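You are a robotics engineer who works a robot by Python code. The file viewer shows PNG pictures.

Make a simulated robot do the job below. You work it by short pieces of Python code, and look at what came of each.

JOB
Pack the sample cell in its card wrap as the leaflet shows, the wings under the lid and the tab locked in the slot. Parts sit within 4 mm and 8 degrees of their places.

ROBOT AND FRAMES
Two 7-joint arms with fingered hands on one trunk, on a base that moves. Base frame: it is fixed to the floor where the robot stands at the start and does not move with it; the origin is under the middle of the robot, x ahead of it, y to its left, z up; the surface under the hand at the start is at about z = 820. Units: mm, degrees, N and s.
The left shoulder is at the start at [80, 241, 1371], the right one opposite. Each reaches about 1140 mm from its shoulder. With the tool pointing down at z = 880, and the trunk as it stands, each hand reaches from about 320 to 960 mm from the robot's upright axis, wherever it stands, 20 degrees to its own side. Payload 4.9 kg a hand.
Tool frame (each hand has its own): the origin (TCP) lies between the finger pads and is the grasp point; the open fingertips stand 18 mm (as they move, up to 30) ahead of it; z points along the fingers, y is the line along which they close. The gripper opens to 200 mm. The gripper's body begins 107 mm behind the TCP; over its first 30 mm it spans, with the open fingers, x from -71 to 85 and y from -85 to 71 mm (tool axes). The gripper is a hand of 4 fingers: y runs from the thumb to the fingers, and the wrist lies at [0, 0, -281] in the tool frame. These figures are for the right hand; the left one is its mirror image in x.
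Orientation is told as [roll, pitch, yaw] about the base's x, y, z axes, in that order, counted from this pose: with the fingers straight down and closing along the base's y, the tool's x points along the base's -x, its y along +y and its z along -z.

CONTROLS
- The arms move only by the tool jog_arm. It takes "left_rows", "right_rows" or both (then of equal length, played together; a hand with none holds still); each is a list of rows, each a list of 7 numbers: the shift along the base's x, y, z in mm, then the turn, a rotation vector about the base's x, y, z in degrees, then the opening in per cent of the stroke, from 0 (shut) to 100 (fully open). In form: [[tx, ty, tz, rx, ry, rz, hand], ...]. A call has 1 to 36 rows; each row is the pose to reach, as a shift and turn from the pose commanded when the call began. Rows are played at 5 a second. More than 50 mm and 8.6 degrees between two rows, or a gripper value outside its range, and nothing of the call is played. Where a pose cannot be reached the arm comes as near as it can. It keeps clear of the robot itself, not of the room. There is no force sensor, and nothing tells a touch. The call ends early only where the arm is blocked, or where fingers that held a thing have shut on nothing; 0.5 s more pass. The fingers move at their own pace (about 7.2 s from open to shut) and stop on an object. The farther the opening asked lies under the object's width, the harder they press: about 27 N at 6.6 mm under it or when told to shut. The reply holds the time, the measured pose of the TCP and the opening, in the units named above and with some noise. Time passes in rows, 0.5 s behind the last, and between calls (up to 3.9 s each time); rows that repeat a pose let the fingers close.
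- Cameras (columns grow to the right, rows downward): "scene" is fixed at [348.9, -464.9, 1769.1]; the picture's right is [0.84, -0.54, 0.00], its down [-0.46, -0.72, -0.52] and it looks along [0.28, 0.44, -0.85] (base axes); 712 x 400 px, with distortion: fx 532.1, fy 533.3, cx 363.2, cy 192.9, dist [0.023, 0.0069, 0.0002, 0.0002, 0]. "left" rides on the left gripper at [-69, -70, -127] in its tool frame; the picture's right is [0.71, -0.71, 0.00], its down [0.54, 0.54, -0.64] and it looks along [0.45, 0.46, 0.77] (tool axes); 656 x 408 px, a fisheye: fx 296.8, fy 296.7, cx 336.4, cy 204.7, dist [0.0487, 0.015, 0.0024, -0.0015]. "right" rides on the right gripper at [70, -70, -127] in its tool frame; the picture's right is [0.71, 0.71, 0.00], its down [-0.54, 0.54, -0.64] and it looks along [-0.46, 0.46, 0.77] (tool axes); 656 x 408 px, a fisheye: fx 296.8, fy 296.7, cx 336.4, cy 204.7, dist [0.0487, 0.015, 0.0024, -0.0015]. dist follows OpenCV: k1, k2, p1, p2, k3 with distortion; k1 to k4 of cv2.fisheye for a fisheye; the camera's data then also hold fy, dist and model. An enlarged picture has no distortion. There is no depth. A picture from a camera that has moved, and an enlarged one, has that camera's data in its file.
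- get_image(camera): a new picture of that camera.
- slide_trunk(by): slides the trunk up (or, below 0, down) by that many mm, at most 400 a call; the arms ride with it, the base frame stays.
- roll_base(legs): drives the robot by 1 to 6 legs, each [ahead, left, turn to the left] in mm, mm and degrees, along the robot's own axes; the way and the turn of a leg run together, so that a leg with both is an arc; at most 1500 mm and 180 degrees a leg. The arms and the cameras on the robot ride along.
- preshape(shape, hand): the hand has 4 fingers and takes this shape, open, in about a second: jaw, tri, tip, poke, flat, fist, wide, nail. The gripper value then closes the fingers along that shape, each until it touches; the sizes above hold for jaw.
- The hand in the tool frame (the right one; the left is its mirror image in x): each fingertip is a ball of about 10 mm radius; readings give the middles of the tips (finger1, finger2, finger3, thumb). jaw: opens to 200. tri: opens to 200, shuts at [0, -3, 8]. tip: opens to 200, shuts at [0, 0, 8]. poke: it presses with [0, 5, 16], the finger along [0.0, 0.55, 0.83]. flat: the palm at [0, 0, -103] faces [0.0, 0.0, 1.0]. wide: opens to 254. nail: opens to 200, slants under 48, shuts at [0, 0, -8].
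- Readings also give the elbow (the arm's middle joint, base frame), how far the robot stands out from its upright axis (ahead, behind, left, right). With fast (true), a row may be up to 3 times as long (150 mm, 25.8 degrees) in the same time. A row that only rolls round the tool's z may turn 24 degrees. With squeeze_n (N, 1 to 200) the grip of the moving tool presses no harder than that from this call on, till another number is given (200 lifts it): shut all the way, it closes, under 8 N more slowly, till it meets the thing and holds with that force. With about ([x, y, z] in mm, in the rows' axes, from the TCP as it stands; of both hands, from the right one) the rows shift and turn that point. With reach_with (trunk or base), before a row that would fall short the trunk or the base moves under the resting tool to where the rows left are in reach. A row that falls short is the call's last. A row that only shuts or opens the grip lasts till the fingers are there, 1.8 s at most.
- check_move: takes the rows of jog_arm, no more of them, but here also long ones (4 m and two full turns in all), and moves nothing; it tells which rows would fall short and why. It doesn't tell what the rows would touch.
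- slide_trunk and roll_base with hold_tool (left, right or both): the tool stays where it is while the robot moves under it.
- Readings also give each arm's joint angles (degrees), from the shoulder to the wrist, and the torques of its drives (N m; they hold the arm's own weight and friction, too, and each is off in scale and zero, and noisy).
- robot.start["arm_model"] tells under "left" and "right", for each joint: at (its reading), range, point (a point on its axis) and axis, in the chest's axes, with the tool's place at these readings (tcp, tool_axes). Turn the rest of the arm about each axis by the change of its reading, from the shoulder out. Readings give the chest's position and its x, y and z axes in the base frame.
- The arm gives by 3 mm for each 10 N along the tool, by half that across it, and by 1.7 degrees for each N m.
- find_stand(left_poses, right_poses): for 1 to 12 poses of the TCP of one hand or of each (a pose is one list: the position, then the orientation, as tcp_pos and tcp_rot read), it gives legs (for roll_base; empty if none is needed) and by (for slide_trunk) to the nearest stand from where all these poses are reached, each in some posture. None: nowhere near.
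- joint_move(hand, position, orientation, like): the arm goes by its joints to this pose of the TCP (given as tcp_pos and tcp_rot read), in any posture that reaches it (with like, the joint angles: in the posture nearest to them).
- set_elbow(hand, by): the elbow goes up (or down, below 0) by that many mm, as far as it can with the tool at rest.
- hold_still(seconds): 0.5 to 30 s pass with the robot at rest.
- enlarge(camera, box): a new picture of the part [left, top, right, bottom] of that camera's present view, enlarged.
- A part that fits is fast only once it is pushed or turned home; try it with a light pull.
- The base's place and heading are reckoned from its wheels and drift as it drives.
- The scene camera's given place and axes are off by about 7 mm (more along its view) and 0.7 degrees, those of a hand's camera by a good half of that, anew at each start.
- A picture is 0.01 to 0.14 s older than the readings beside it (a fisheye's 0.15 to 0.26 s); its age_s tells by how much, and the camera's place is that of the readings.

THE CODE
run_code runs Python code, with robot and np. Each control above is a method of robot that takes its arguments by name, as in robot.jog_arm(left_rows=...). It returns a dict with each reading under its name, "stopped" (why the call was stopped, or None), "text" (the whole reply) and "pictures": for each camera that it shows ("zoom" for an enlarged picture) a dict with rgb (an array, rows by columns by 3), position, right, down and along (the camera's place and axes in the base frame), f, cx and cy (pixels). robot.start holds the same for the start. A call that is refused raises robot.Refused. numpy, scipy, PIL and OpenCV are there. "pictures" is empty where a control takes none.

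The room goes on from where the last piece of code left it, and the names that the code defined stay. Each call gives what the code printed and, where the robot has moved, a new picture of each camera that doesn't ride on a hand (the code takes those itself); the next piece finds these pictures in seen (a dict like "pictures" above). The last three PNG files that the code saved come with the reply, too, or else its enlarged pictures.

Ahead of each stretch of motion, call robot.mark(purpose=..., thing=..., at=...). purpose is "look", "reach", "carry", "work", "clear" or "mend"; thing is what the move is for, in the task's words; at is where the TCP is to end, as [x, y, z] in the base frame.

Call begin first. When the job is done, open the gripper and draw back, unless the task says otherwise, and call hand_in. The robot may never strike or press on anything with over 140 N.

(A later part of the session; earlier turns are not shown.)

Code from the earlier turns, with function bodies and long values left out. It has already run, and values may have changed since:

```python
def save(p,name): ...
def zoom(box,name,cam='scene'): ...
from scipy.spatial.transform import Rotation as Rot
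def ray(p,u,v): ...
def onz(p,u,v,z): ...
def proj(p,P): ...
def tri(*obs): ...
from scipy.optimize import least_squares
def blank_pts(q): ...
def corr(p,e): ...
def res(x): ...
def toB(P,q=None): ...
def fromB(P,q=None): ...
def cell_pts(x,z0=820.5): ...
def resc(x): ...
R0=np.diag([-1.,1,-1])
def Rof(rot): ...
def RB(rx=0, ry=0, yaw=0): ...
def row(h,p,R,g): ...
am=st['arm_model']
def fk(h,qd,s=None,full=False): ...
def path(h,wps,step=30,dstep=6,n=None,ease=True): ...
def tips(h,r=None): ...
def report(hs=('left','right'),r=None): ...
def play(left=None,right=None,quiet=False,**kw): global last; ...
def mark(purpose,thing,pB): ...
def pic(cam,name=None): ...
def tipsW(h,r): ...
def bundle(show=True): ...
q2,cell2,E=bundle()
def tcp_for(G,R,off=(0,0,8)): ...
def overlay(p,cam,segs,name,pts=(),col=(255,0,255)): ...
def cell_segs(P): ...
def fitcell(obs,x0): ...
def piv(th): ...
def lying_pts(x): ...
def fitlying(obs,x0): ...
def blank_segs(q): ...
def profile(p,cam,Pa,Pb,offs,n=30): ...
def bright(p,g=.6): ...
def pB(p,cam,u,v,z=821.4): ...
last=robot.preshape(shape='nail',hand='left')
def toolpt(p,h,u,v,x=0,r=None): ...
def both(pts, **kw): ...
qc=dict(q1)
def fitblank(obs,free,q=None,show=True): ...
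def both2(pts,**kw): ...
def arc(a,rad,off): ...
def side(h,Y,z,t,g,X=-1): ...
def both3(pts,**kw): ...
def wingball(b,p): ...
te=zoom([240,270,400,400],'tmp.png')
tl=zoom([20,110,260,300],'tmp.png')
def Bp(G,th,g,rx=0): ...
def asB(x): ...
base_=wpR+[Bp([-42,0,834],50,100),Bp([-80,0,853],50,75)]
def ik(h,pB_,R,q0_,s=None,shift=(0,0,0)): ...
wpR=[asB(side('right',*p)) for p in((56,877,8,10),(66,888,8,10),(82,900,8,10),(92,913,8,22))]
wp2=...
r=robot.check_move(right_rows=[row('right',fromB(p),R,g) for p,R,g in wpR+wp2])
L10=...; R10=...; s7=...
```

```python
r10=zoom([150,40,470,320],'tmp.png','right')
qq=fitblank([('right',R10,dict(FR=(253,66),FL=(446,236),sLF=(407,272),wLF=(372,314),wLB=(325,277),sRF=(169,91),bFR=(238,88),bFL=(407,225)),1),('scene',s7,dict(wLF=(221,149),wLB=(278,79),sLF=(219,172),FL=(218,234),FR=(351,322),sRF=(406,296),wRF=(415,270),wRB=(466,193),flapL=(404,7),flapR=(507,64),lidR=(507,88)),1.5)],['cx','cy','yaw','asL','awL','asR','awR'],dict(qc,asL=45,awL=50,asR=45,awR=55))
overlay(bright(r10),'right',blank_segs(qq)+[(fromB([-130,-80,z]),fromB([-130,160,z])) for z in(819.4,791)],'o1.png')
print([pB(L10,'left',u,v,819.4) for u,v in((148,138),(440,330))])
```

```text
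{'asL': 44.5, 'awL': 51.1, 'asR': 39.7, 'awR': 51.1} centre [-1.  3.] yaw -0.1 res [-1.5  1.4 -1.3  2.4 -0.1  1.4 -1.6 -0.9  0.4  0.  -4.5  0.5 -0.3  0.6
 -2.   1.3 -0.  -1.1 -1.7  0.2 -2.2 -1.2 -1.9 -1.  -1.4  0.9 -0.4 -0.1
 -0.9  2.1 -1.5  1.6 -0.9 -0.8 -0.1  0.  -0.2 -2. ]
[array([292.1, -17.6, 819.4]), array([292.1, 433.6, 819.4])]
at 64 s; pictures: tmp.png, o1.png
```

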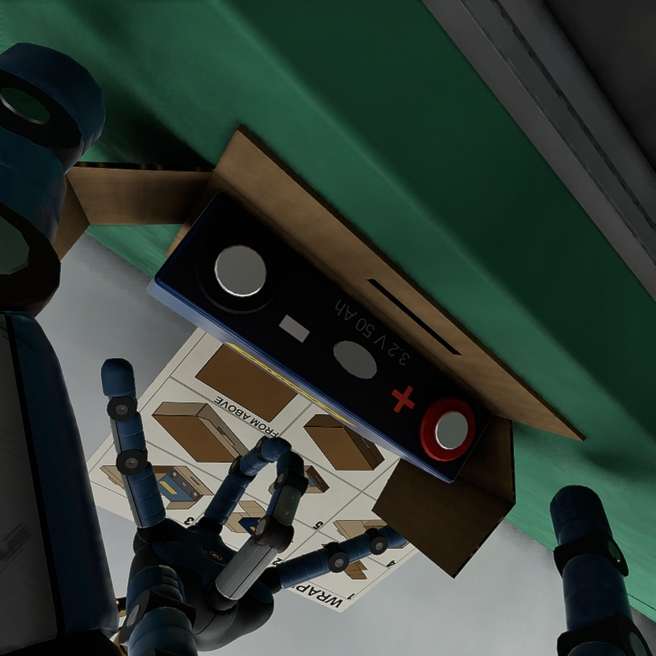

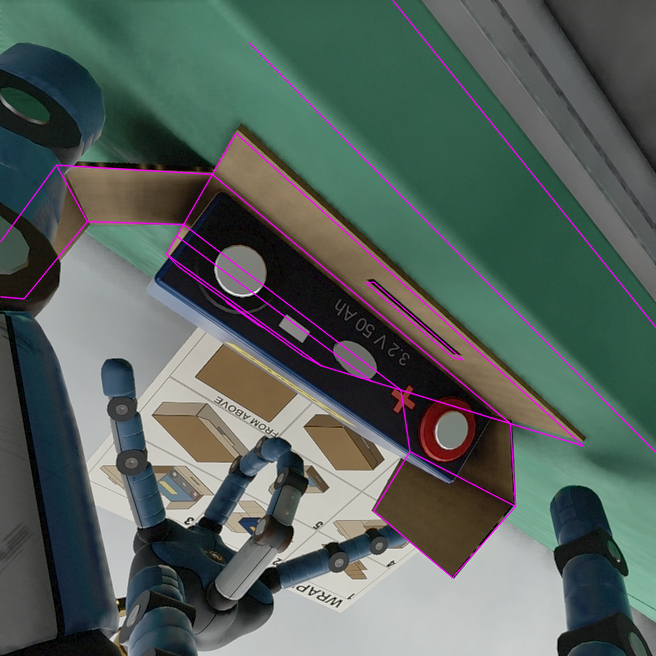

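```python
def BW(G,th,g): p,R,g=Bp(G,th,g); return (fromB(p),R,g)
pl=path('right',[Bp([-66,1,830],52,100),Bp([-42.5,1,829.5],53,100)],n=6)
play(right=pl); print(tips('right'))
mark('work','side walls',Bp([-42.5,1,851],53,77)[0])
pl=[]
for Y in(108,105.5,103,100.5,98,95.5,93,90.5,88,86):
    z=821.4+np.sqrt(33.5**2-(min(Y+1.5,110)-77.6)**2)
    pl.append(BW([-42.5,1,min(z-1,850.5)],53,Y-10))
pl.append(BW([-42.5,1,850.5],53,72))
play(right=pl,squeeze_n=9); print(tips('right'))
R10=pic('right','R10.png'); r10=zoom([170,40,470,300],'r10.png','right'); s7=zoom([280,200,500,360],'s7.png')
```

```text
right B [-50.4   2.  834.8] err [-1.5  1.   0.5] rot [0.1, -53.1, 23.2] w 199.2 
  tips [[146.6, -0.3, -13.4], [0.8, 110.6, 8.0], [-145.4, -0.2, -13.0], [0.3, -110.0, 8.6]] 
  q [91.2, 55.2, -140.2, 129.9, -10.3, -44.5, -33.7] tq [0.59, 10.81, 7.61, 11.59, -1.3, 0.4, -0.27] elbow [-618.3 -211.2 1087.2]
[[-149.1    2.1  725.6]
 [ -44.1  112.6  829.5]
 [  26.5    1.4  958.9]
 [ -44.  -108.   829.3]]
right B [-50.3   2.5 854.8] err [-1.5  1.5 -0.5] rot [-0.1, -53.3, 23.2] w 166.7 
  tips [[120.9, -0.5, 4.5], [0.4, 84.7, 9.0], [-114.8, 0.2, 5.8], [0.0, -84.7, 9.6]] 
  q [90.6, 56.3, -139.0, 132.3, -9.0, -46.2, -33.8] tq [0.99, 11.09, 11.19, 14.46, -2.41, 0.95, -0.24] elbow [-618.6 -219.3 1095.9]
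[[-119.     2.3  755.2]
 [ -42.9   87.2  849. ]
 [  22.9    2.4  943.4]
 [ -43.2  -82.2  849.2]]
at 68 s; pictures: scene, R10.png, r10.png, s7.png
```

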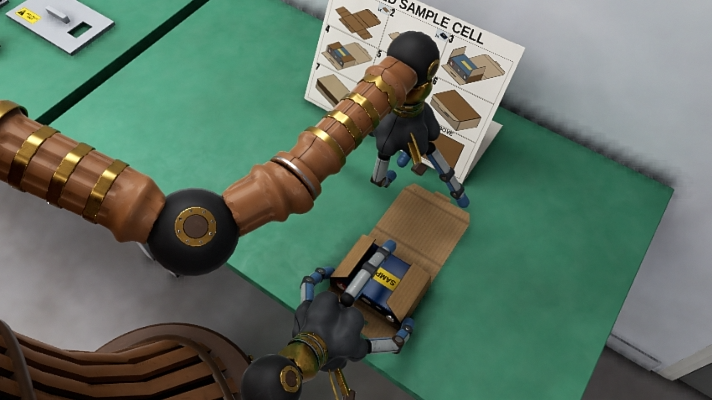

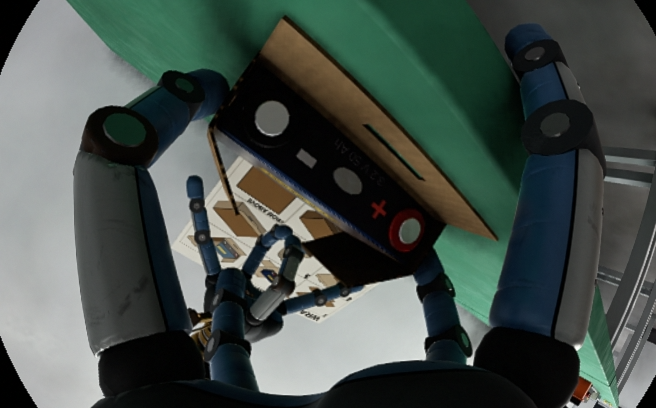

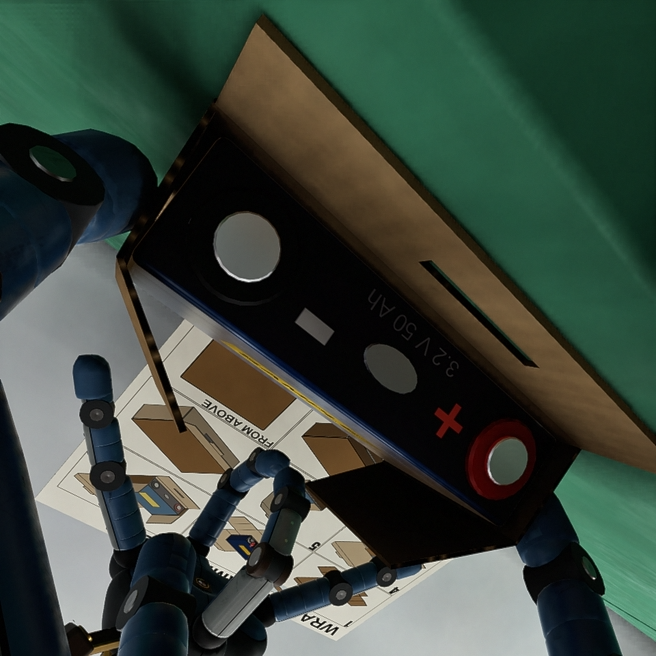

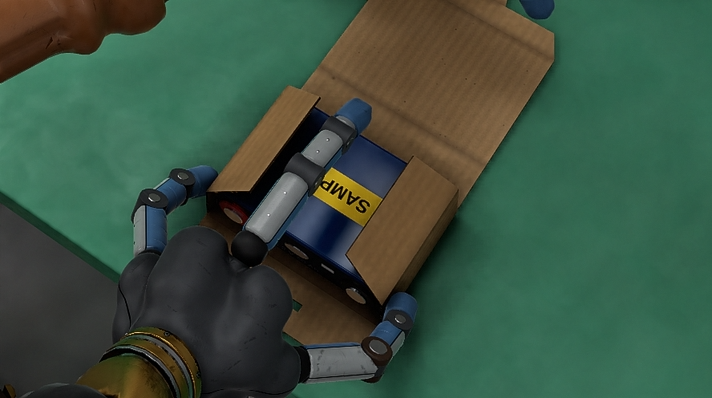

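```python
mark('carry','card wrap',Bp([-80.5,1,850.5],55,77)[0])
play(right=path('right',[Bp([-80.5,1,850],55,72)],n=7)); print(tips('right'))
R10=pic('right','R10.png'); L10=pic('left','L10.png'); s7=zoom([270,190,500,370],'s7.png')
```

```text
right B [-86.7   2.  856. ] err [0.4 1.  1.4] rot [-0.2, -55.2, 23.5] w 164.9 
  tips [[115.8, -0.9, 5.5], [-0.5, 83.2, 8.7], [-114.8, 0.2, 5.8], [0.3, -86.4, 9.1]] 
  q [94.0, 60.5, -145.1, 134.6, -18.0, -43.2, -26.8] tq [0.3, 12.89, 6.52, 12.05, -1.04, 0.16, -0.24] elbow [-648.6 -222.9 1123.1]
[[-148.3    1.   757.8]
 [ -79.1   85.1  851.3]
 [ -16.4    2.2  947. ]
 [ -79.6  -84.5  850.7]]
at 70 s; pictures: scene, R10.png, L10.png, s7.png
```

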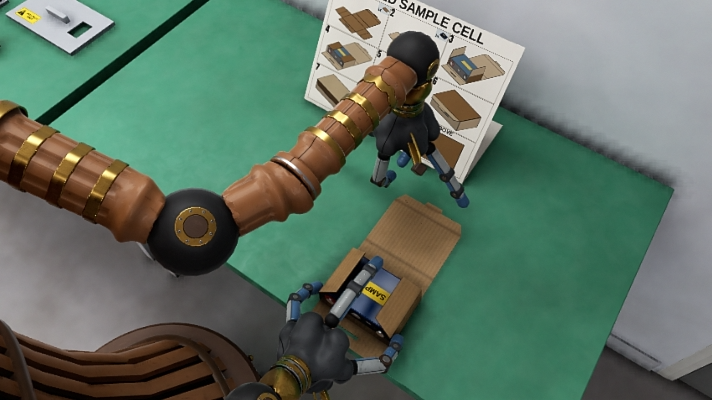

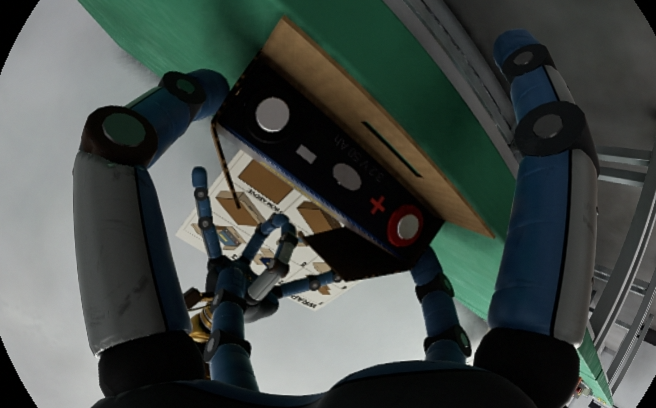

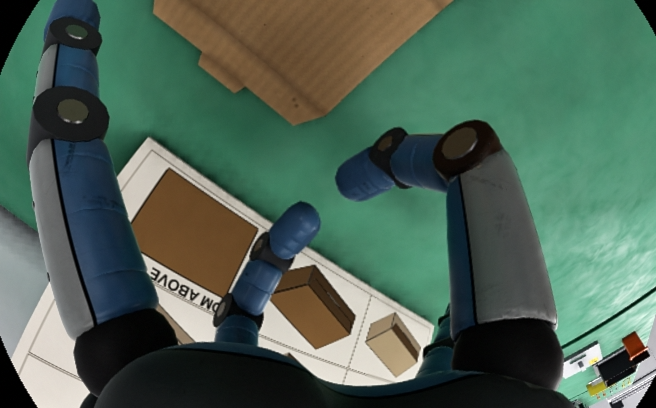

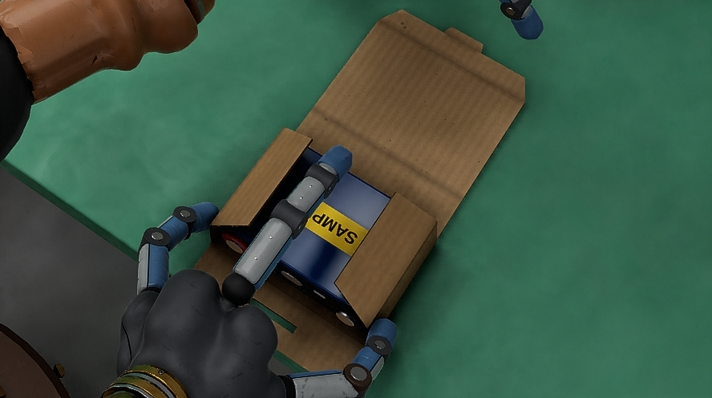

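```python
for k,uv in dict(ttR=(197,64),ttL=(234,93),tbL=(245,87),flapL=(294,126),lidL=(326,116),flapR=(153,13)).items(): print(k,pB(L10,'left',*uv))
for k,uv in dict(ttR=(483,44),ttL=(453,27),flapL=(402,9),flapR=(525,77),lidR=(525,102)).items(): print(k,pB(s7,'scene',*uv))
def AW(X,z,t=6,Y=1,g=10,rx=0,yaw=-90):
    R=RB(rx,t,yaw); return (fromB(tcp_for([X,Y,z],R,(0,g+10,-8))),R,g)
mark('reach','tab',toB(AW(220,827)[0]))
play(left=path('left',[asB(AW(219,850,6,8)),asB(AW(220,835)),asB(AW(220,827.5))],n=9)); print(tips('left')[[1,3]])
l11=zoom([230,120,400,270],'l11.png','left'); s11=zoom([370,170,490,250],'s11.png')
```

```text
ttR [212.2 -15.5 821.4]
ttL [211.7  18.7 821.4]
tbL [202.9  22.1 821.4]
flapL [201.7  68.1 821.4]
lidL [179.5  79.8 821.4]
flapR [203.  -63.3 821.4]
ttR [208.  -12.8 821.4]
ttL [208.   19.4 821.4]
flapL [197.9  69.  821.4]
flapR [199.4 -61.6 821.4]
lidR [177.  -74.  821.4]
left B [199.    1.9 823.2] err [-0.3  0.9  1.6] rot [-6.0, -0.3, -66.2] w 19.8 
  tips [[-145.7, 0.2, -12.8], [-0.7, 18.6, -8.7], [145.7, -0.3, -13.0], [-1.2, -19.8, -7.4]] 
  q [-48.4, 64.7, 80.7, 51.6, -62.0, -86.7, 20.4] tq [-1.4, 32.01, -10.32, 0.72, 0.32, -0.28, 0.54] elbow [-140.4  182.8 1185.6]
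[[218.4   1.3 829.9]
 [180.1   0.6 832.6]]
at 72 s; pictures: scene, l11.png, s11.png
```

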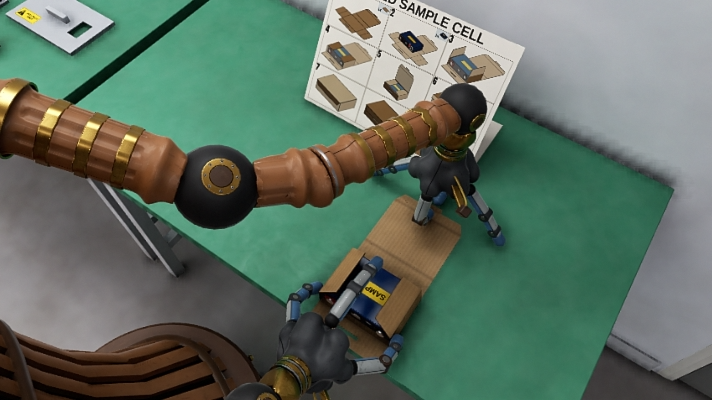

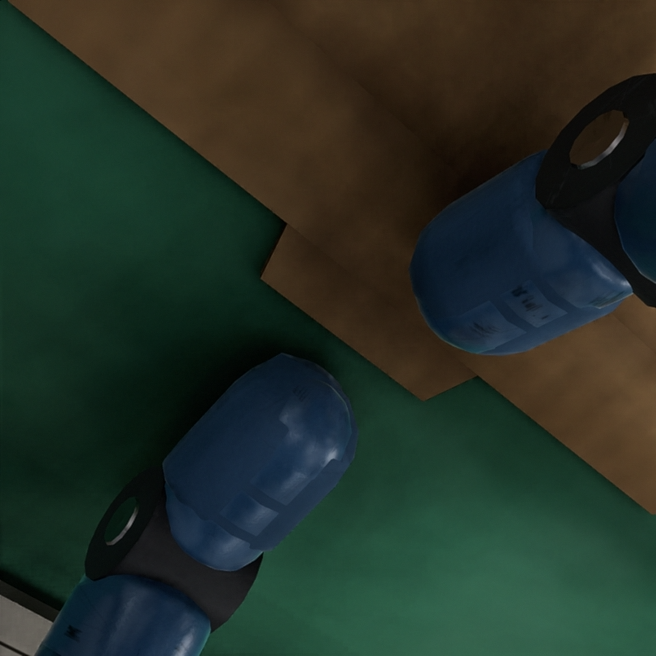

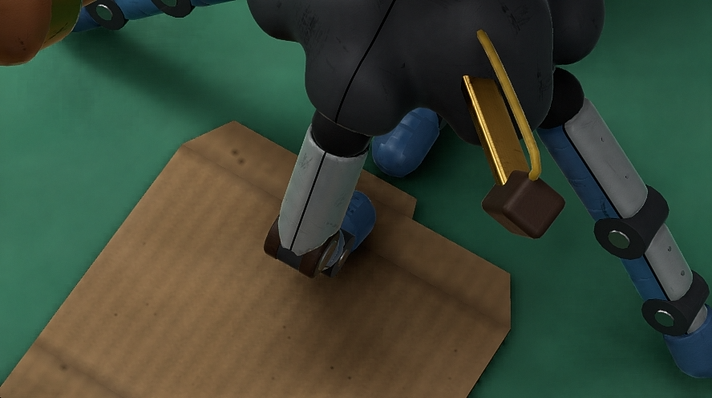

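```python
for k,uv in dict(ttR=(262,277),ttL=(423,401),tbL=(477,376),tbR=(287,224)).items(): print(k,pB(l11,'left',*uv))
for k,uv in dict(ttR=(416,200),tbR=(413,220),flapL=(234,121),flapR=(510,273),lidR=(510,328),lidL=(180,147)).items(): print(k,pB(s11,'scene',*uv))
print(toB(tri((corr(l11,E['left']),262,277),(corr(s11,E['scene']),416,200))[0]))
report(['right']); R11=pic('right','R11.png')
```

```text
ttR [204.5 -14.1 821.4]
ttL [204.4  18.2 821.4]
tbL [195.5  20.8 821.4]
tbR [195.9 -17.2 821.4]
ttR [206.9 -13.  821.4]
tbR [198.  -16.7 821.4]
flapL [197.   69.  821.4]
flapR [198.8 -61.4 821.4]
lidR [176.8 -73.5 821.4]
lidL [173.4  80.7 821.4]
[205.4 -13.7 822. ]
right B [-86.7   2.1 855.9] err [0.3 1.1 1.3] rot [-0.2, -55.1, 23.5] w 164.5 
  tips [[115.8, -0.9, 5.5], [-0.5, 83.2, 8.7], [-114.8, 0.2, 5.8], [0.3, -86.4, 9.1]] 
  q [94.0, 60.5, -145.2, 134.6, -18.1, -43.3, -26.7] tq [0.34, 12.53, 6.55, 11.86, -0.96, 0.27, -0.15] elbow [-648.6 -222.9 1123.1]
at 72 s; pictures: R11.png
```

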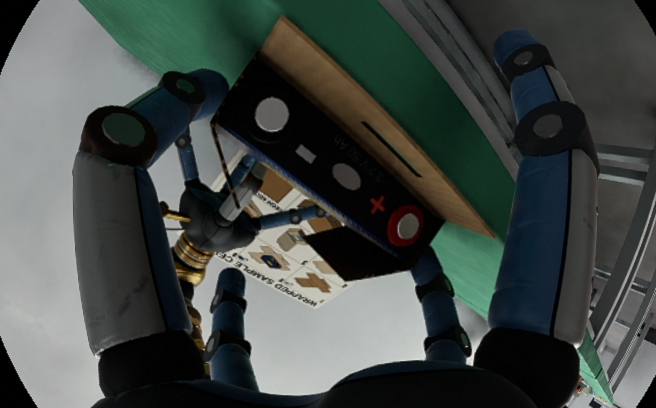

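```python
mark('work','tab',toB(AW(198,832)[0]))
play(left=[AW(*p) for p in((216,827.3),(212,827.3),(209.5,827.5),(209,830),(208.5,832.5),(207.5,834.5),(205.5,835.8),(203.5,835.8))]); print(tips('left')[[1,3]])
l11=zoom([230,120,400,270],'tmp.png','left'); s11=zoom([370,170,490,250],'s11.png'); save(bright(l11),'l11.png')
```

```text
left B [186.7   2.3 829.7] err [ 3.9  1.3 -0.2] rot [-5.7, -0.3, -66.2] w 20.3 
  tips [[-145.7, 0.2, -12.8], [0.9, 24.0, -4.7], [145.7, -0.3, -13.0], [0.8, -20.1, -8.1]] 
  q [-51.4, 64.2, 80.9, 56.1, -61.3, -87.9, 19.4] tq [-5.55, 32.16, -9.71, -0.28, 0.84, -2.61, 0.53] elbow [-160.3  176.6 1179.5]
[[211.    3.4 832. ]
 [167.5   3.1 839.8]]
at 74 s; pictures: scene, tmp.png, s11.png, l11.png
```

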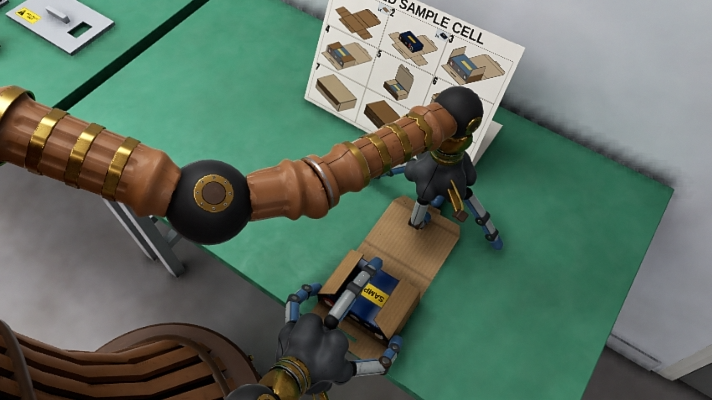

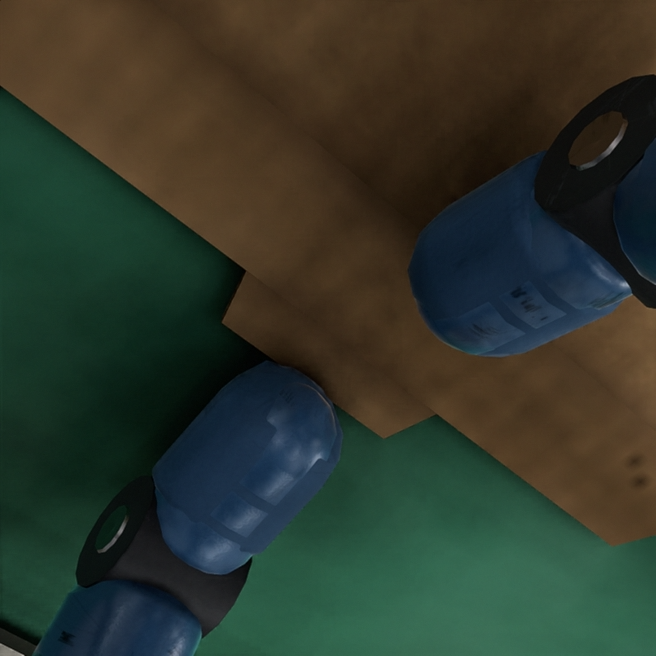

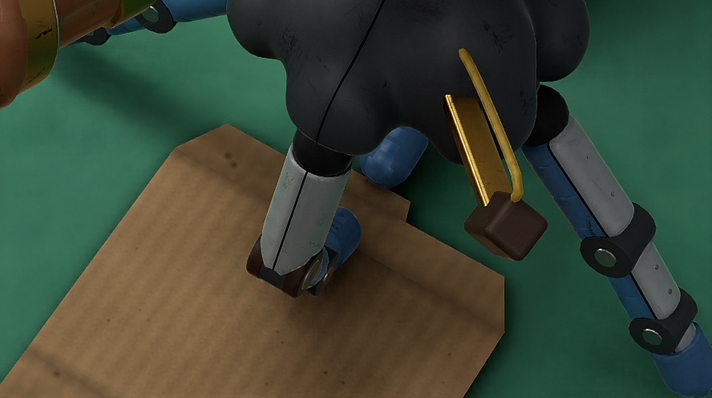

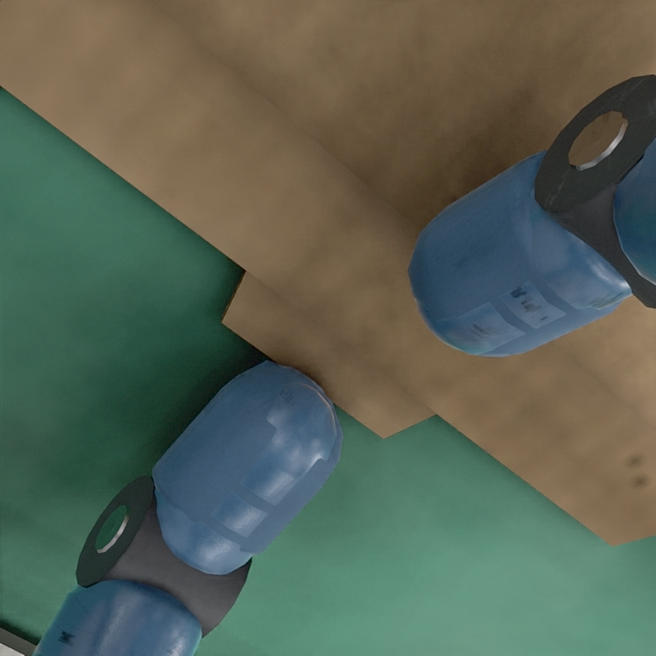

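```python
play(left=[AW(*p) for p in((204,837.5),(204.3,839),(204.3,840))]); print(tips('left')[[1,3]])
l11=zoom([230,120,400,270],'tmp.png','left'); s11=zoom([370,170,490,250],'s11.png'); save(bright(l11),'l11.png')
```

```text
left B [188.    2.  833.3] err [ 4.5  1.  -0.8] rot [-5.7, -0.3, -66.2] w 20.4 
  tips [[-145.7, 0.2, -12.8], [-0.1, 20.6, -7.9], [145.7, -0.3, -13.0], [0.8, -20.1, -8.1]] 
  q [-51.4, 64.4, 80.7, 56.3, -61.3, -88.3, 19.3] tq [-7.61, 31.88, -9.46, -0.93, 1.04, -3.29, 0.5] elbow [-159.2  176.2 1183.8]
[[209.3   2.  839.1]
 [168.8   2.7 843.4]]
at 75 s; pictures: scene, tmp.png, s11.png, l11.png
```

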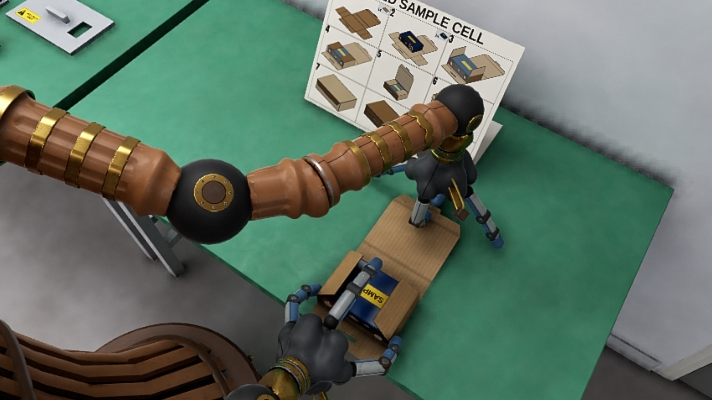

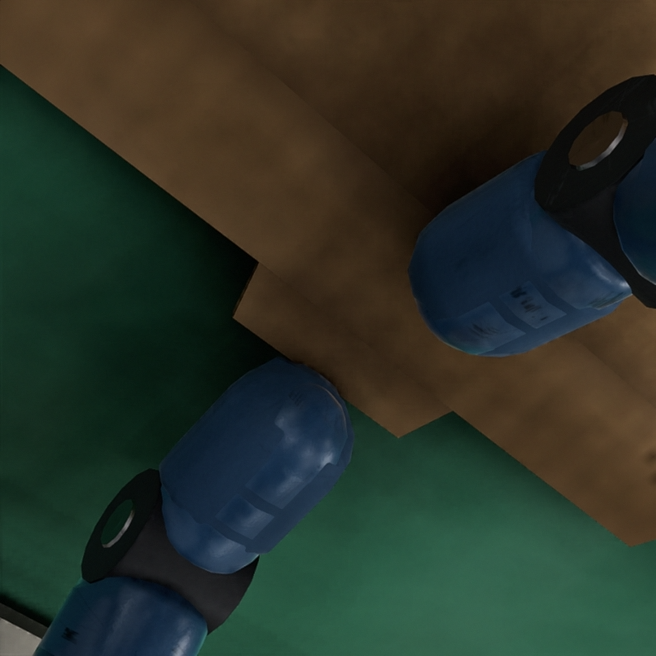

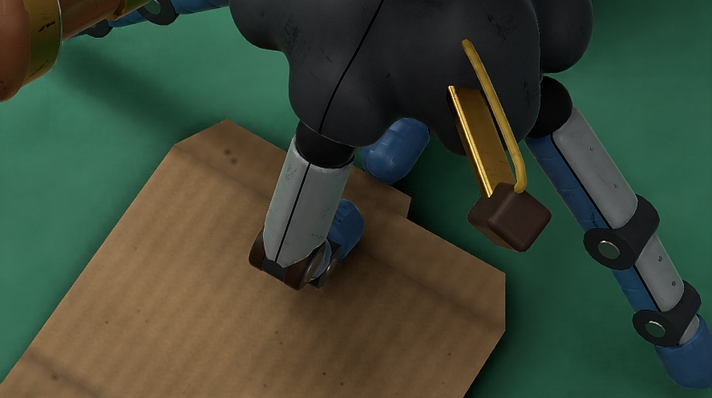

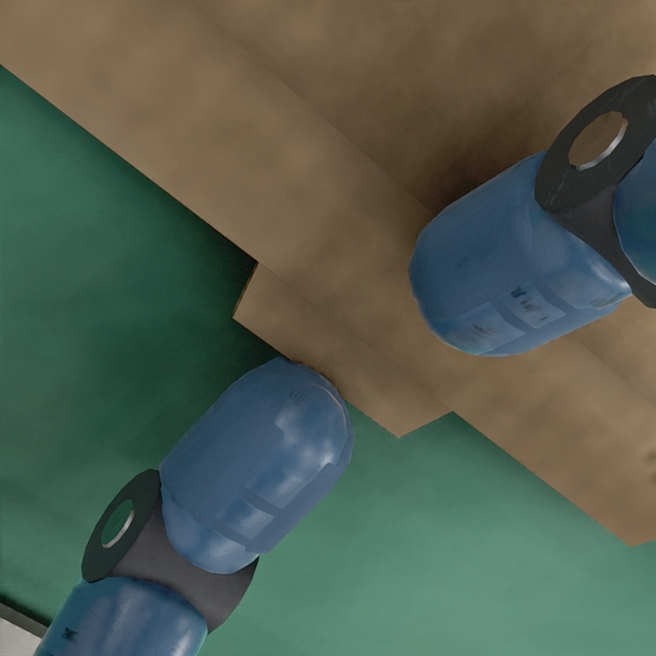

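```python
c0=fromB([-39,2,0]); qc.update(cx=c0[0],cy=c0[1],tW0=38.2,tW1=32.4,Lt=8.9)
fitblank([('left',l11,dict(ttR=(233,318),ttL=(398,438),tbL=(453,411),tbR=(259,262),flapL=(632,547)),1.5),('scene',s11,dict(ttR=(410,197),tbR=(408,219),flapL=(225,119),flapR=(506,273),lidR=(505,330),lidL=(173,146)),1.5)],['cx','cy','yaw','al','afl','at'],dict(qc,afl=10,at=10))
print(toB(tri((corr(l11,E['left']),233,318),(corr(s11,E['scene']),410,197))[0]),toB(tri((corr(l11,E['left']),259,262),(corr(s11,E['scene']),408,219))[0]),toB(tri((corr(l11,E['left']),632,547),(corr(s11,E['scene']),225,119))[0]))
z_=zoom([425,95,475,123],'o1.png'); z_=zoom([313,78,353,112],'tmp.png'); save(bright(z_),'o2.png'); z_=zoom([360,103,410,140],'tmp.png'); save(bright(z_),'o3.png')
import os; os.remove('tmp.png')
def zoom(box,name=None,cam='scene'):
    z=robot.enlarge(camera=cam,box=box)['pictures']['zoom']
    if name and name!='tmp.png': save(z,name)
    return z
```

```text
{'al': 3.9, 'afl': -1.3, 'at': 5.2} centre [-39.3  -0.5] yaw 0.8 res [ 4.   1.5  0.  -1.5 -2.1 -1.8  3.   2.6 -0.3  0.2  2.3  0.3  0.5 -0.6
  3.6  0.6  2.7  0.6  3.2  1.2  2.5 -0. ]
[208.9  -9.6 818.3] [195.8 -15.3 824. ] [193.   71.2 826.6]
at 75 s; pictures: o1.png, o2.png, o3.png
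```

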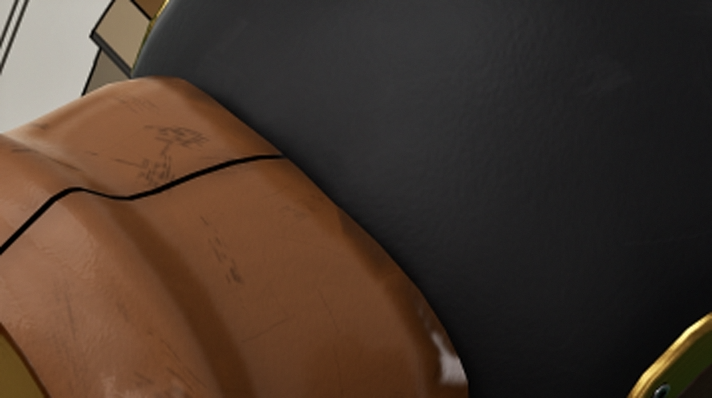

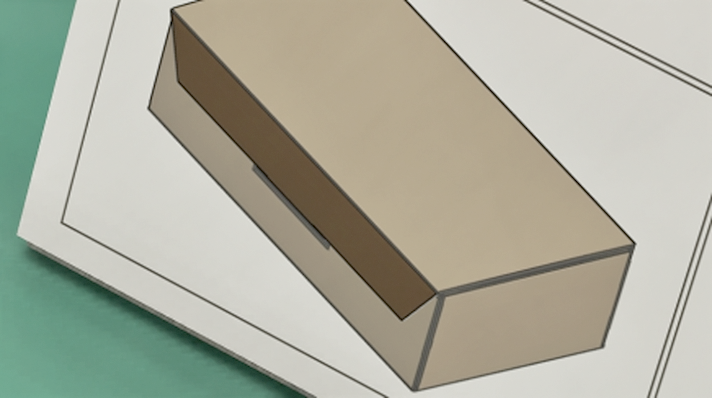

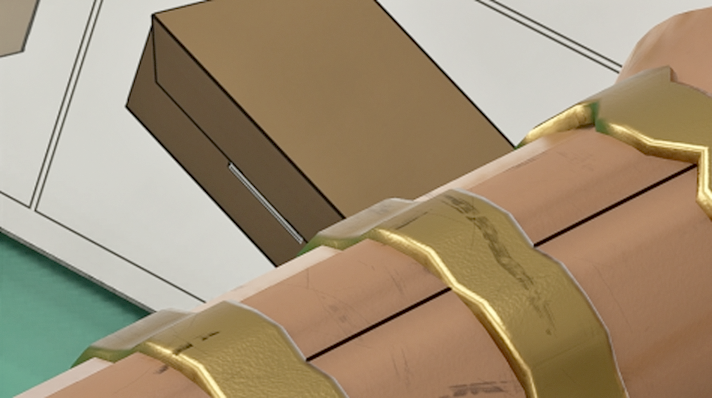

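```python
play(left=[AW(*p) for p in((204,841.3),(203.5,842.5),(203,843))]); print(tips('left')[[1,3]])
l11=zoom([230,120,400,270],None,'left'); s11=zoom([370,170,490,250],'s11.png'); save(bright(l11),'l11.png')
```

```text
left B [187.    2.6 838.1] err [4.8 1.6 1. ] rot [-5.6, -0.2, -66.1] w 19.8 
  tips [[-145.7, 0.2, -12.8], [0.3, 19.3, -8.0], [145.7, -0.3, -13.0], [0.8, -20.1, -8.1]] 
  q [-51.7, 64.5, 80.6, 57.0, -61.3, -88.7, 19.1] tq [-6.69, 32.71, -8.71, -0.91, 1.03, -3.34, 0.5] elbow [-161.3  176.5 1186.5]
[[207.    3.1 844.2]
 [167.8   3.3 848.1]]
at 76 s; pictures: scene, s11.png, l11.png
```

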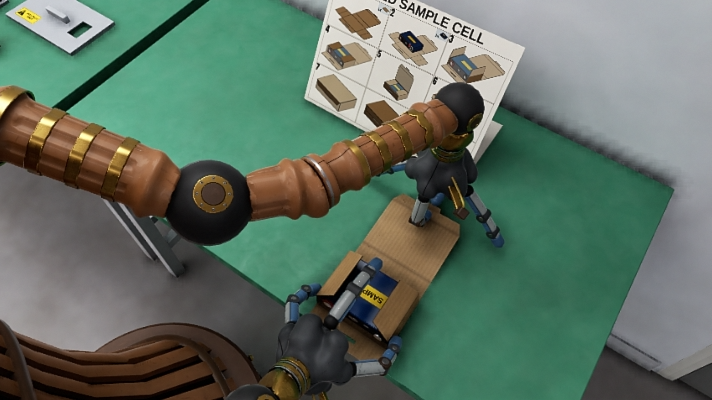

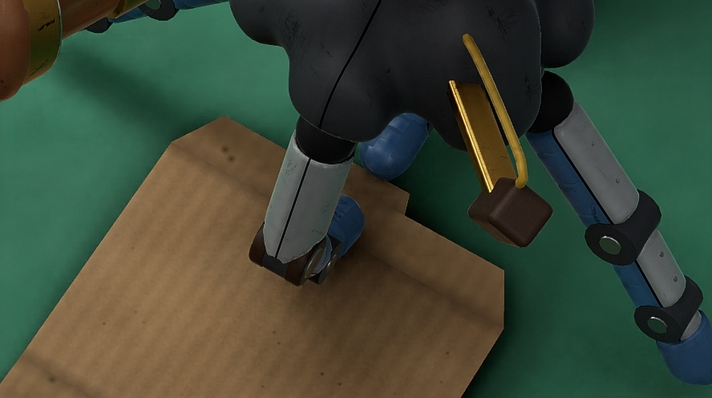

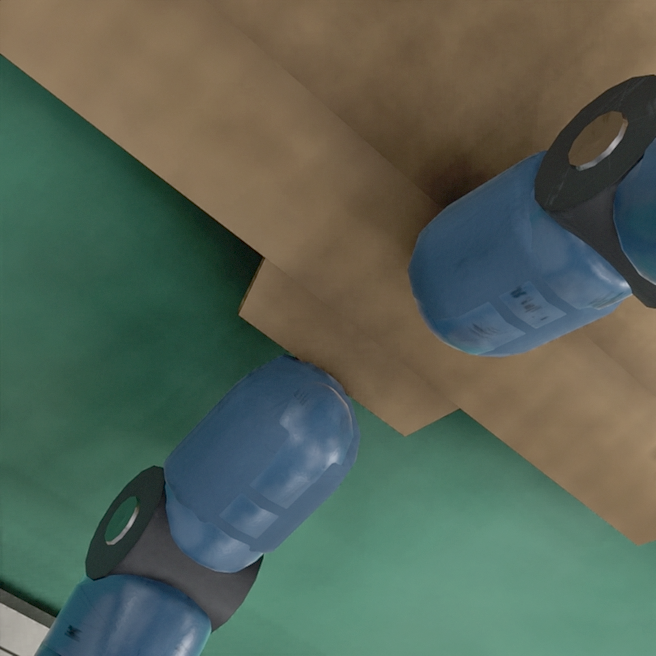

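```python
play(left=[AW(*p) for p in((201.5,845),(199.3,847.8),(197,850),(194.5,851.5))]); print(tips('left')[[1,3]]); report(['right'])
l11=zoom([210,90,400,270],None,'left'); s11=zoom([370,170,490,250],'s11.png'); save(bright(l11),'l11.png'); r11=zoom([215,120,305,210],None,'right'); save(bright(r11),'r11.png')
```

```text
left B [176.9   3.5 846.4] err [3.1 2.5 0.8] rot [-5.6, -0.2, -66.1] w 19.2 
  tips [[-145.7, 0.2, -12.8], [-0.8, 19.4, -8.3], [145.7, -0.3, -13.0], [0.8, -20.1, -8.1]] 
  q [-53.6, 64.5, 80.6, 59.8, -61.1, -89.9, 18.4] tq [-7.26, 29.99, -8.86, -0.66, 1.04, -3.39, 0.56] elbow [-176.5  171.  1183.2]
[[197.    2.9 852.8]
 [157.6   4.2 856.4]]
right B [-90.6   1.8 856.7] err [-3.5  0.8  2.1] rot [0.0, -55.0, 23.5] w 162.5 
  tips [[115.8, -0.9, 5.5], [-0.1, 83.2, 9.4], [-114.8, 0.2, 5.8], [0.2, -85.7, 8.9]] 
  q [94.1, 60.8, -145.4, 134.9, -18.0, -43.2, -26.7] tq [-0.73, 10.57, 9.3, 11.69, -1.82, 0.4, -0.19] elbow [-651.4 -228.5 1122.7]
at 77 s; pictures: scene, s11.png, l11.png, r11.png
```

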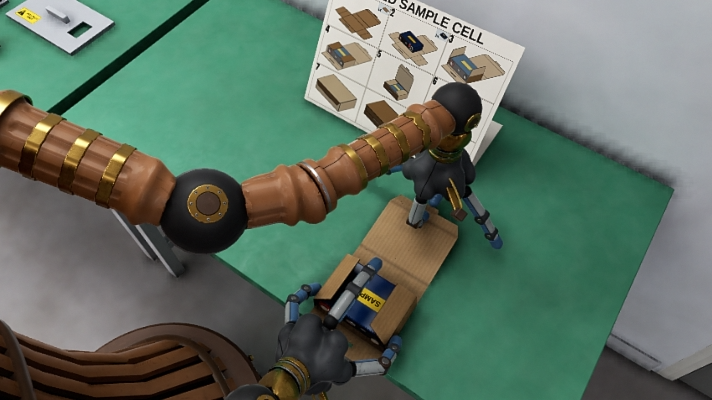

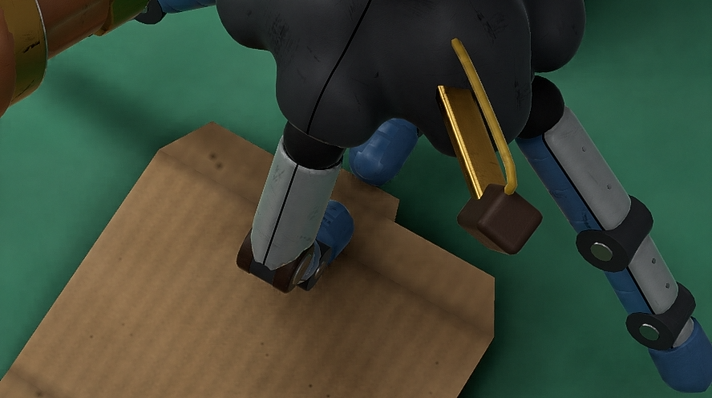

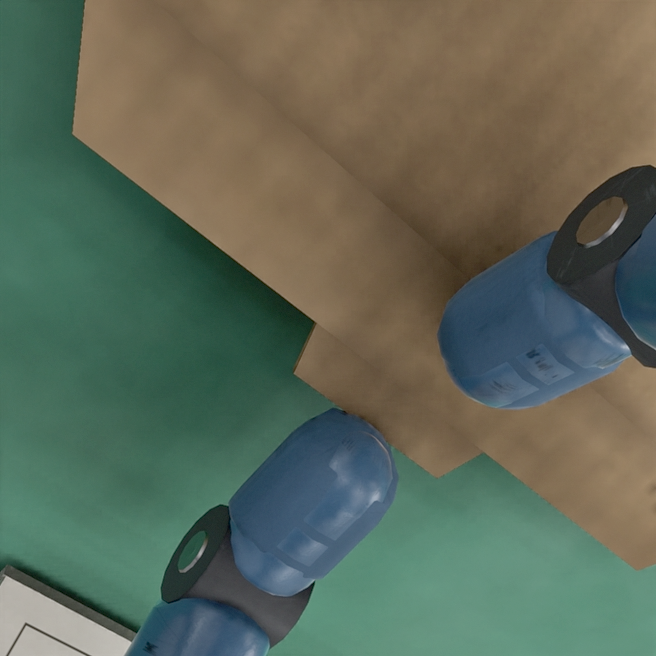

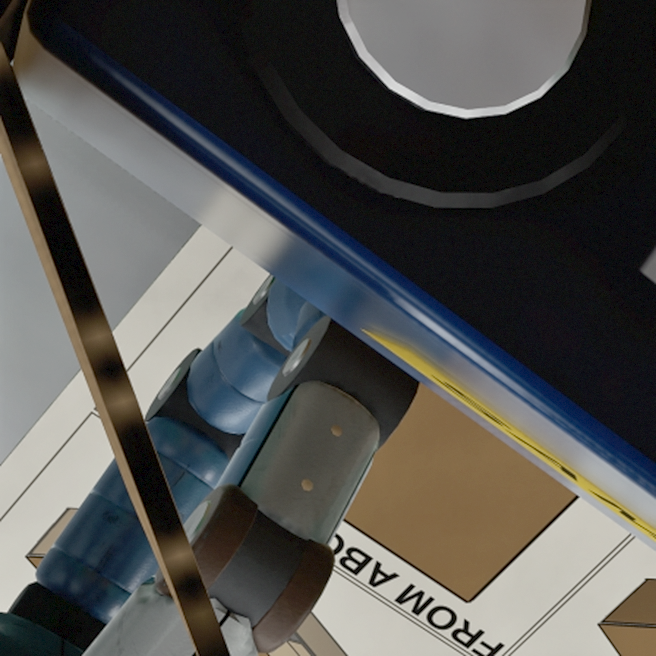

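```python
s12=zoom([290,190,490,370],'s12.png'); R12=pic('right','R12.png'); L12=pic('left','L12.png')
```

```text
at 77 s; pictures: s12.png, R12.png, L12.png
```

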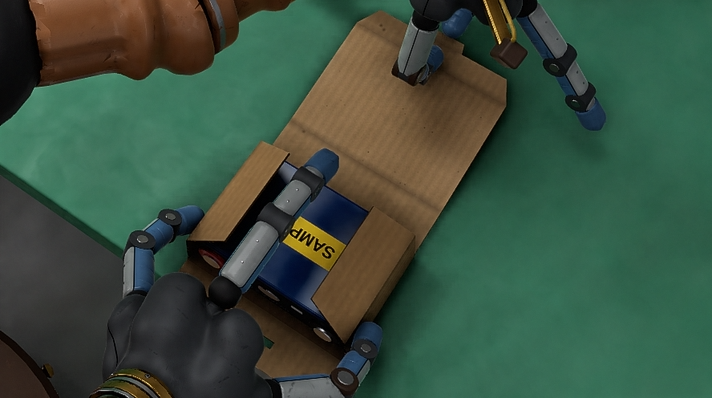

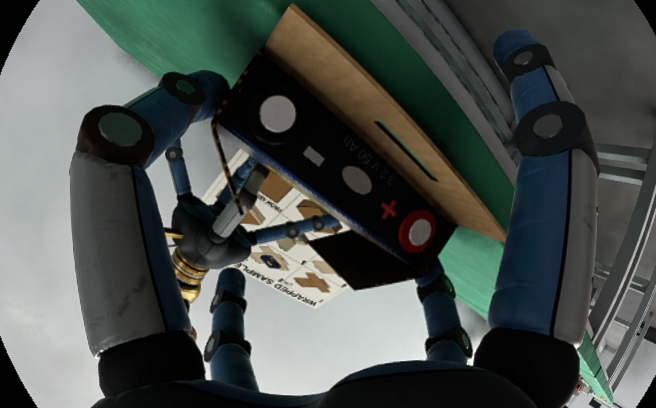

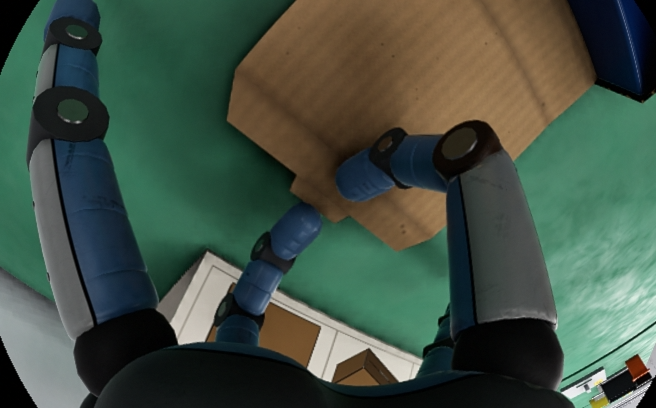

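```python
qq=fitblank([('left',l11,dict(ttR=(294,374),ttL=(440,478),tbL=(484,453),tbR=(316,323),flapL=(638,570),flapR=(73,134)),1.5),('left',L12,dict(lidR=(235,70),bBL=(595,84)),.7)],['cx','cy','yaw','ab','al','afl','at'],dict(qc,afl=10,at=10))
qq=fitblank([('scene',s11,dict(ttR=(398,200),tbR=(395,222),flapL=(213,122),flapR=(495,278),lidR=(493,338),lidL=(160,151)),1.5),('scene',s12,dict(wLF=(223,240),wLB=(289,151),sLB=(262,142),sLF=(187,240),wRF=(312,299),wRB=(372,207),sRB=(414,234),sRF=(347,345)),1)],['cx','cy','yaw','al','afl','at','awL','awR'],dict(qc,afl=10,at=10,asL=96,asR=96,awL=50,awR=50))
```

```text
{'ab': 7.9, 'al': -0.0, 'afl': -8.3, 'at': 14.5} centre [-48.4   1.8] yaw 0.9 res [ 3.7  1.3 -2.  -1.  -2.1 -2.   3.1  2.3 -0.6  0.3 -1.2  0.  -1.1 -1.7
 -0.9 -0.3]
{'al': 9.1, 'afl': -1.6, 'at': 6.0, 'awL': 37.1, 'awR': 47.8} centre [-49.7   1.6] yaw 0.8 res [ 0.   0.  -1.2 -0.2 -0.2  0.   0.4  0.2  1.1  0.7 -1.2 -0.2  1.1 -1.
 -1.   0.9  1.3  1.2  2.8  1.3 -0.7 -0.8  0.8 -0.1 -0.3  1.2 -2.6 -2.4]
at 77 s; pictures: none, as the robot has not moved
```

```python
def AN(X,z,t=6,g=10,Y=1.5):
    R=RB(0,t,-90); return (fromB(tcp_for([X,Y,z],R,(0,g+10-7.5,-8+11.1))),R,g)
def nailpos(h='left',i=1):
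    A=Rof(last[h+'_tcp_rot']).as_matrix()@R0; sg=1 if i==1 else -1
    return toB(tipsW(h,last)[i]+A@[0,-7.5*sg,11.1])
mark('work','lid flap',toB(AN(180,839,-15,18)[0]))
play(left=[AN(*p) for p in((186.3,841.2,3,12),(186.5,841.2,0,14),(186.5,841.2,-3,16),(186.5,841,-6,18),(186,840.5,-10,18),(185,840,-13,18),(183.5,839.3,-15,18))]); print(tips('left')[[1,3]],nailpos()); report(['right'])
l11=zoom([210,90,420,270],None,'left'); s11=zoom([360,175,480,255],'s11.png'); save(bright(l11),'l11.png')
```

```text
left B [162.8   2.2 836.8] err [-0.1  0.7 -0.2] rot [15.0, 0.1, -66.4] w 34.0 
  tips [[-144.9, 0.6, -12.0], [0.2, 26.3, -8.0], [143.6, -0.4, -10.4], [-0.2, -27.0, -7.5]] 
  q [-69.7, 56.1, 79.4, 76.3, -59.8, -76.9, 21.1] tq [-0.48, 28.0, -12.98, 4.9, -0.54, 0.73, 0.51] elbow [-288.   181.6 1127.8]
[[186.1   2.5 851.3]
 [134.7   2.  837.1]] [181.7   2.5 838.7]
right B [-90.1   1.7 856.5] err [-3.   0.7  1.9] rot [-0.1, -55.0, 23.4] w 162.6 
  tips [[115.8, -0.9, 5.5], [-0.9, 84.1, 8.2], [-114.8, 0.2, 5.8], [0.2, -85.7, 8.9]] 
  q [93.9, 60.7, -145.2, 134.7, -17.8, -43.4, -26.8] tq [0.1, 11.57, 8.83, 11.77, -1.7, 0.37, -0.11] elbow [-647.4 -228.7 1121.9]
at 79 s; pictures: scene, s11.png, l11.png
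```

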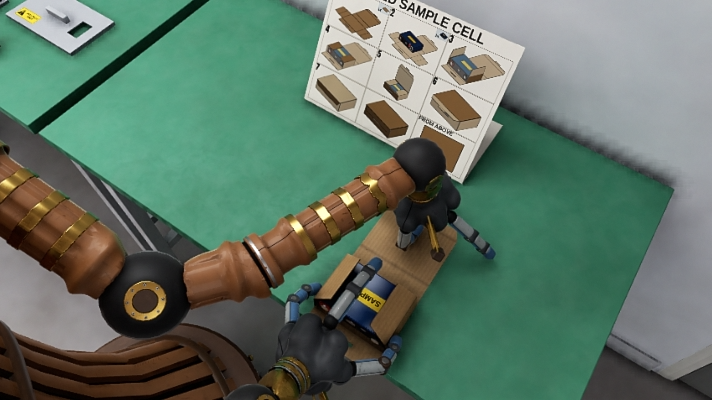

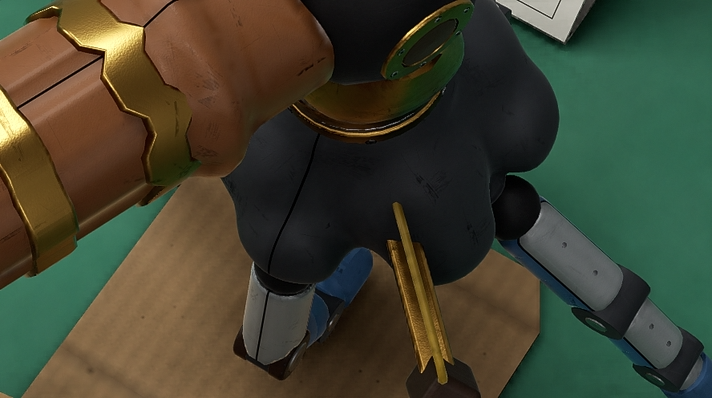

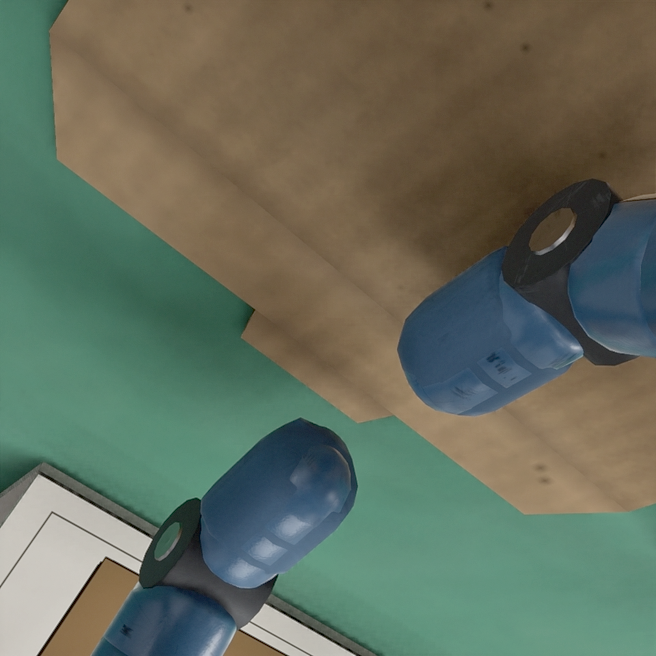

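```python
for k,uv in dict(ttR=(241,337),ttL=(358,422),tbL=(395,415),tbR=(254,309),flapR=(57,158),lidR=(50,33),flapL=(525,514),lidL=(634,511)).items(): print(k,pB(l11,'left',*uv))
for k,uv in dict(flapR=(540,279),lidR=(540,334)).items(): print(k,pB(s11,'scene',*uv))
mark('mend','lid',toB(AW(206,827.5)[0]))
play(left=path('left',[asB(AW(202,848,0,3,11)),asB(AW(207,836,6,3)),asB(AW(207,827.5,6,3))],n=8)); print(tips('left')[[1,3]],nailpos())
l11=zoom([230,120,400,270],None,'left'); save(bright(l11),'l11.png')
```

```text
ttR [192.4 -13.9 821.4]
ttL [191.7  19.5 821.4]
tbL [182.4  22.5 821.4]
tbR [183.2 -17.2 821.4]
flapR [183.5 -62.1 821.4]
lidR [162.  -73.7 821.4]
flapL [181.8  67.4 821.4]
lidL [158.3  78.9 821.4]
flapR [182.1 -61.7 821.4]
lidR [160.4 -73.7 821.4]
left B [185.5   5.7 822. ] err [-0.8  2.7  0.4] rot [-6.1, -0.2, -66.5] w 20.8 
  tips [[-145.8, 0.1, -13.0], [0.1, 17.7, -8.4], [146.3, 0.2, -13.3], [0.0, -19.5, -8.2]] 
  q [-50.8, 63.5, 80.2, 55.0, -60.4, -87.8, 19.6] tq [-1.94, 31.65, -10.26, 3.57, 0.08, 0.02, 0.4] elbow [-159.8  181.6 1175.3]
[[204.    5.8 828.5]
 [167.    5.7 832.2]] [195.4   5.8 818.2]
at 81 s; pictures: scene, l11.png
```

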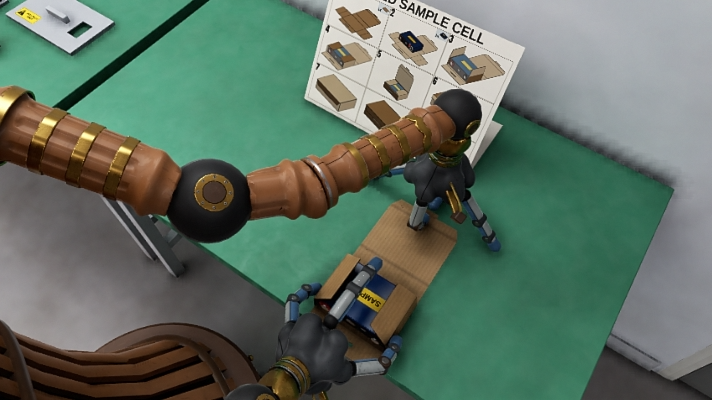

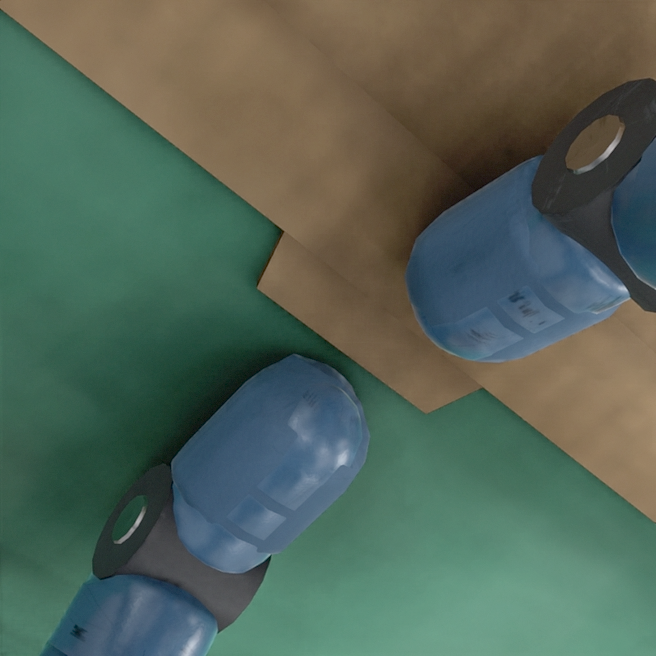

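```python
e_=np.mean([pB(l11,'left',258,288)[0],pB(l11,'left',428,413)[0]]); print(e_)
XC=e_-142.1
def lidarc(a,c): a=np.radians(a); return AW(XC+(142.1-c)*np.cos(a)+8.6,821+(142.1-c)*np.sin(a)+8.5,6,2)
mark('work','lid',toB(lidarc(62,5)[0]))
play(left=[AW(e_+10,827.5,6,2),AW(e_+6,827.7,6,2),lidarc(0,4)]+[lidarc(a,4+a/20) for a in(1.5,3.5,6,10,14,18,22)]); print(tips('left')[[1,3]],nailpos())
l11=zoom([210,90,420,270],None,'left'); save(bright(l11),'l11.png')
```

```text
193.05439246561383
left B [164.8   2.6 875. ] err [-1.1  0.6  0. ] rot [-6.1, -0.2, -66.5] w 20.9 
  tips [[-144.9, 0.8, -12.5], [0.1, 20.3, -7.9], [146.3, 0.2, -13.3], [0.0, -19.5, -8.2]] 
  q [-55.9, 65.5, 80.2, 64.1, -61.6, -93.2, 16.9] tq [-0.34, 32.06, -13.05, 2.25, -0.14, -0.42, 0.64] elbow [-189.8  163.9 1191.5]
[[185.8   2.7 880.7]
 [146.2   2.6 885.2]] [177.2   2.7 870.5]
at 84 s; pictures: scene, l11.png
```

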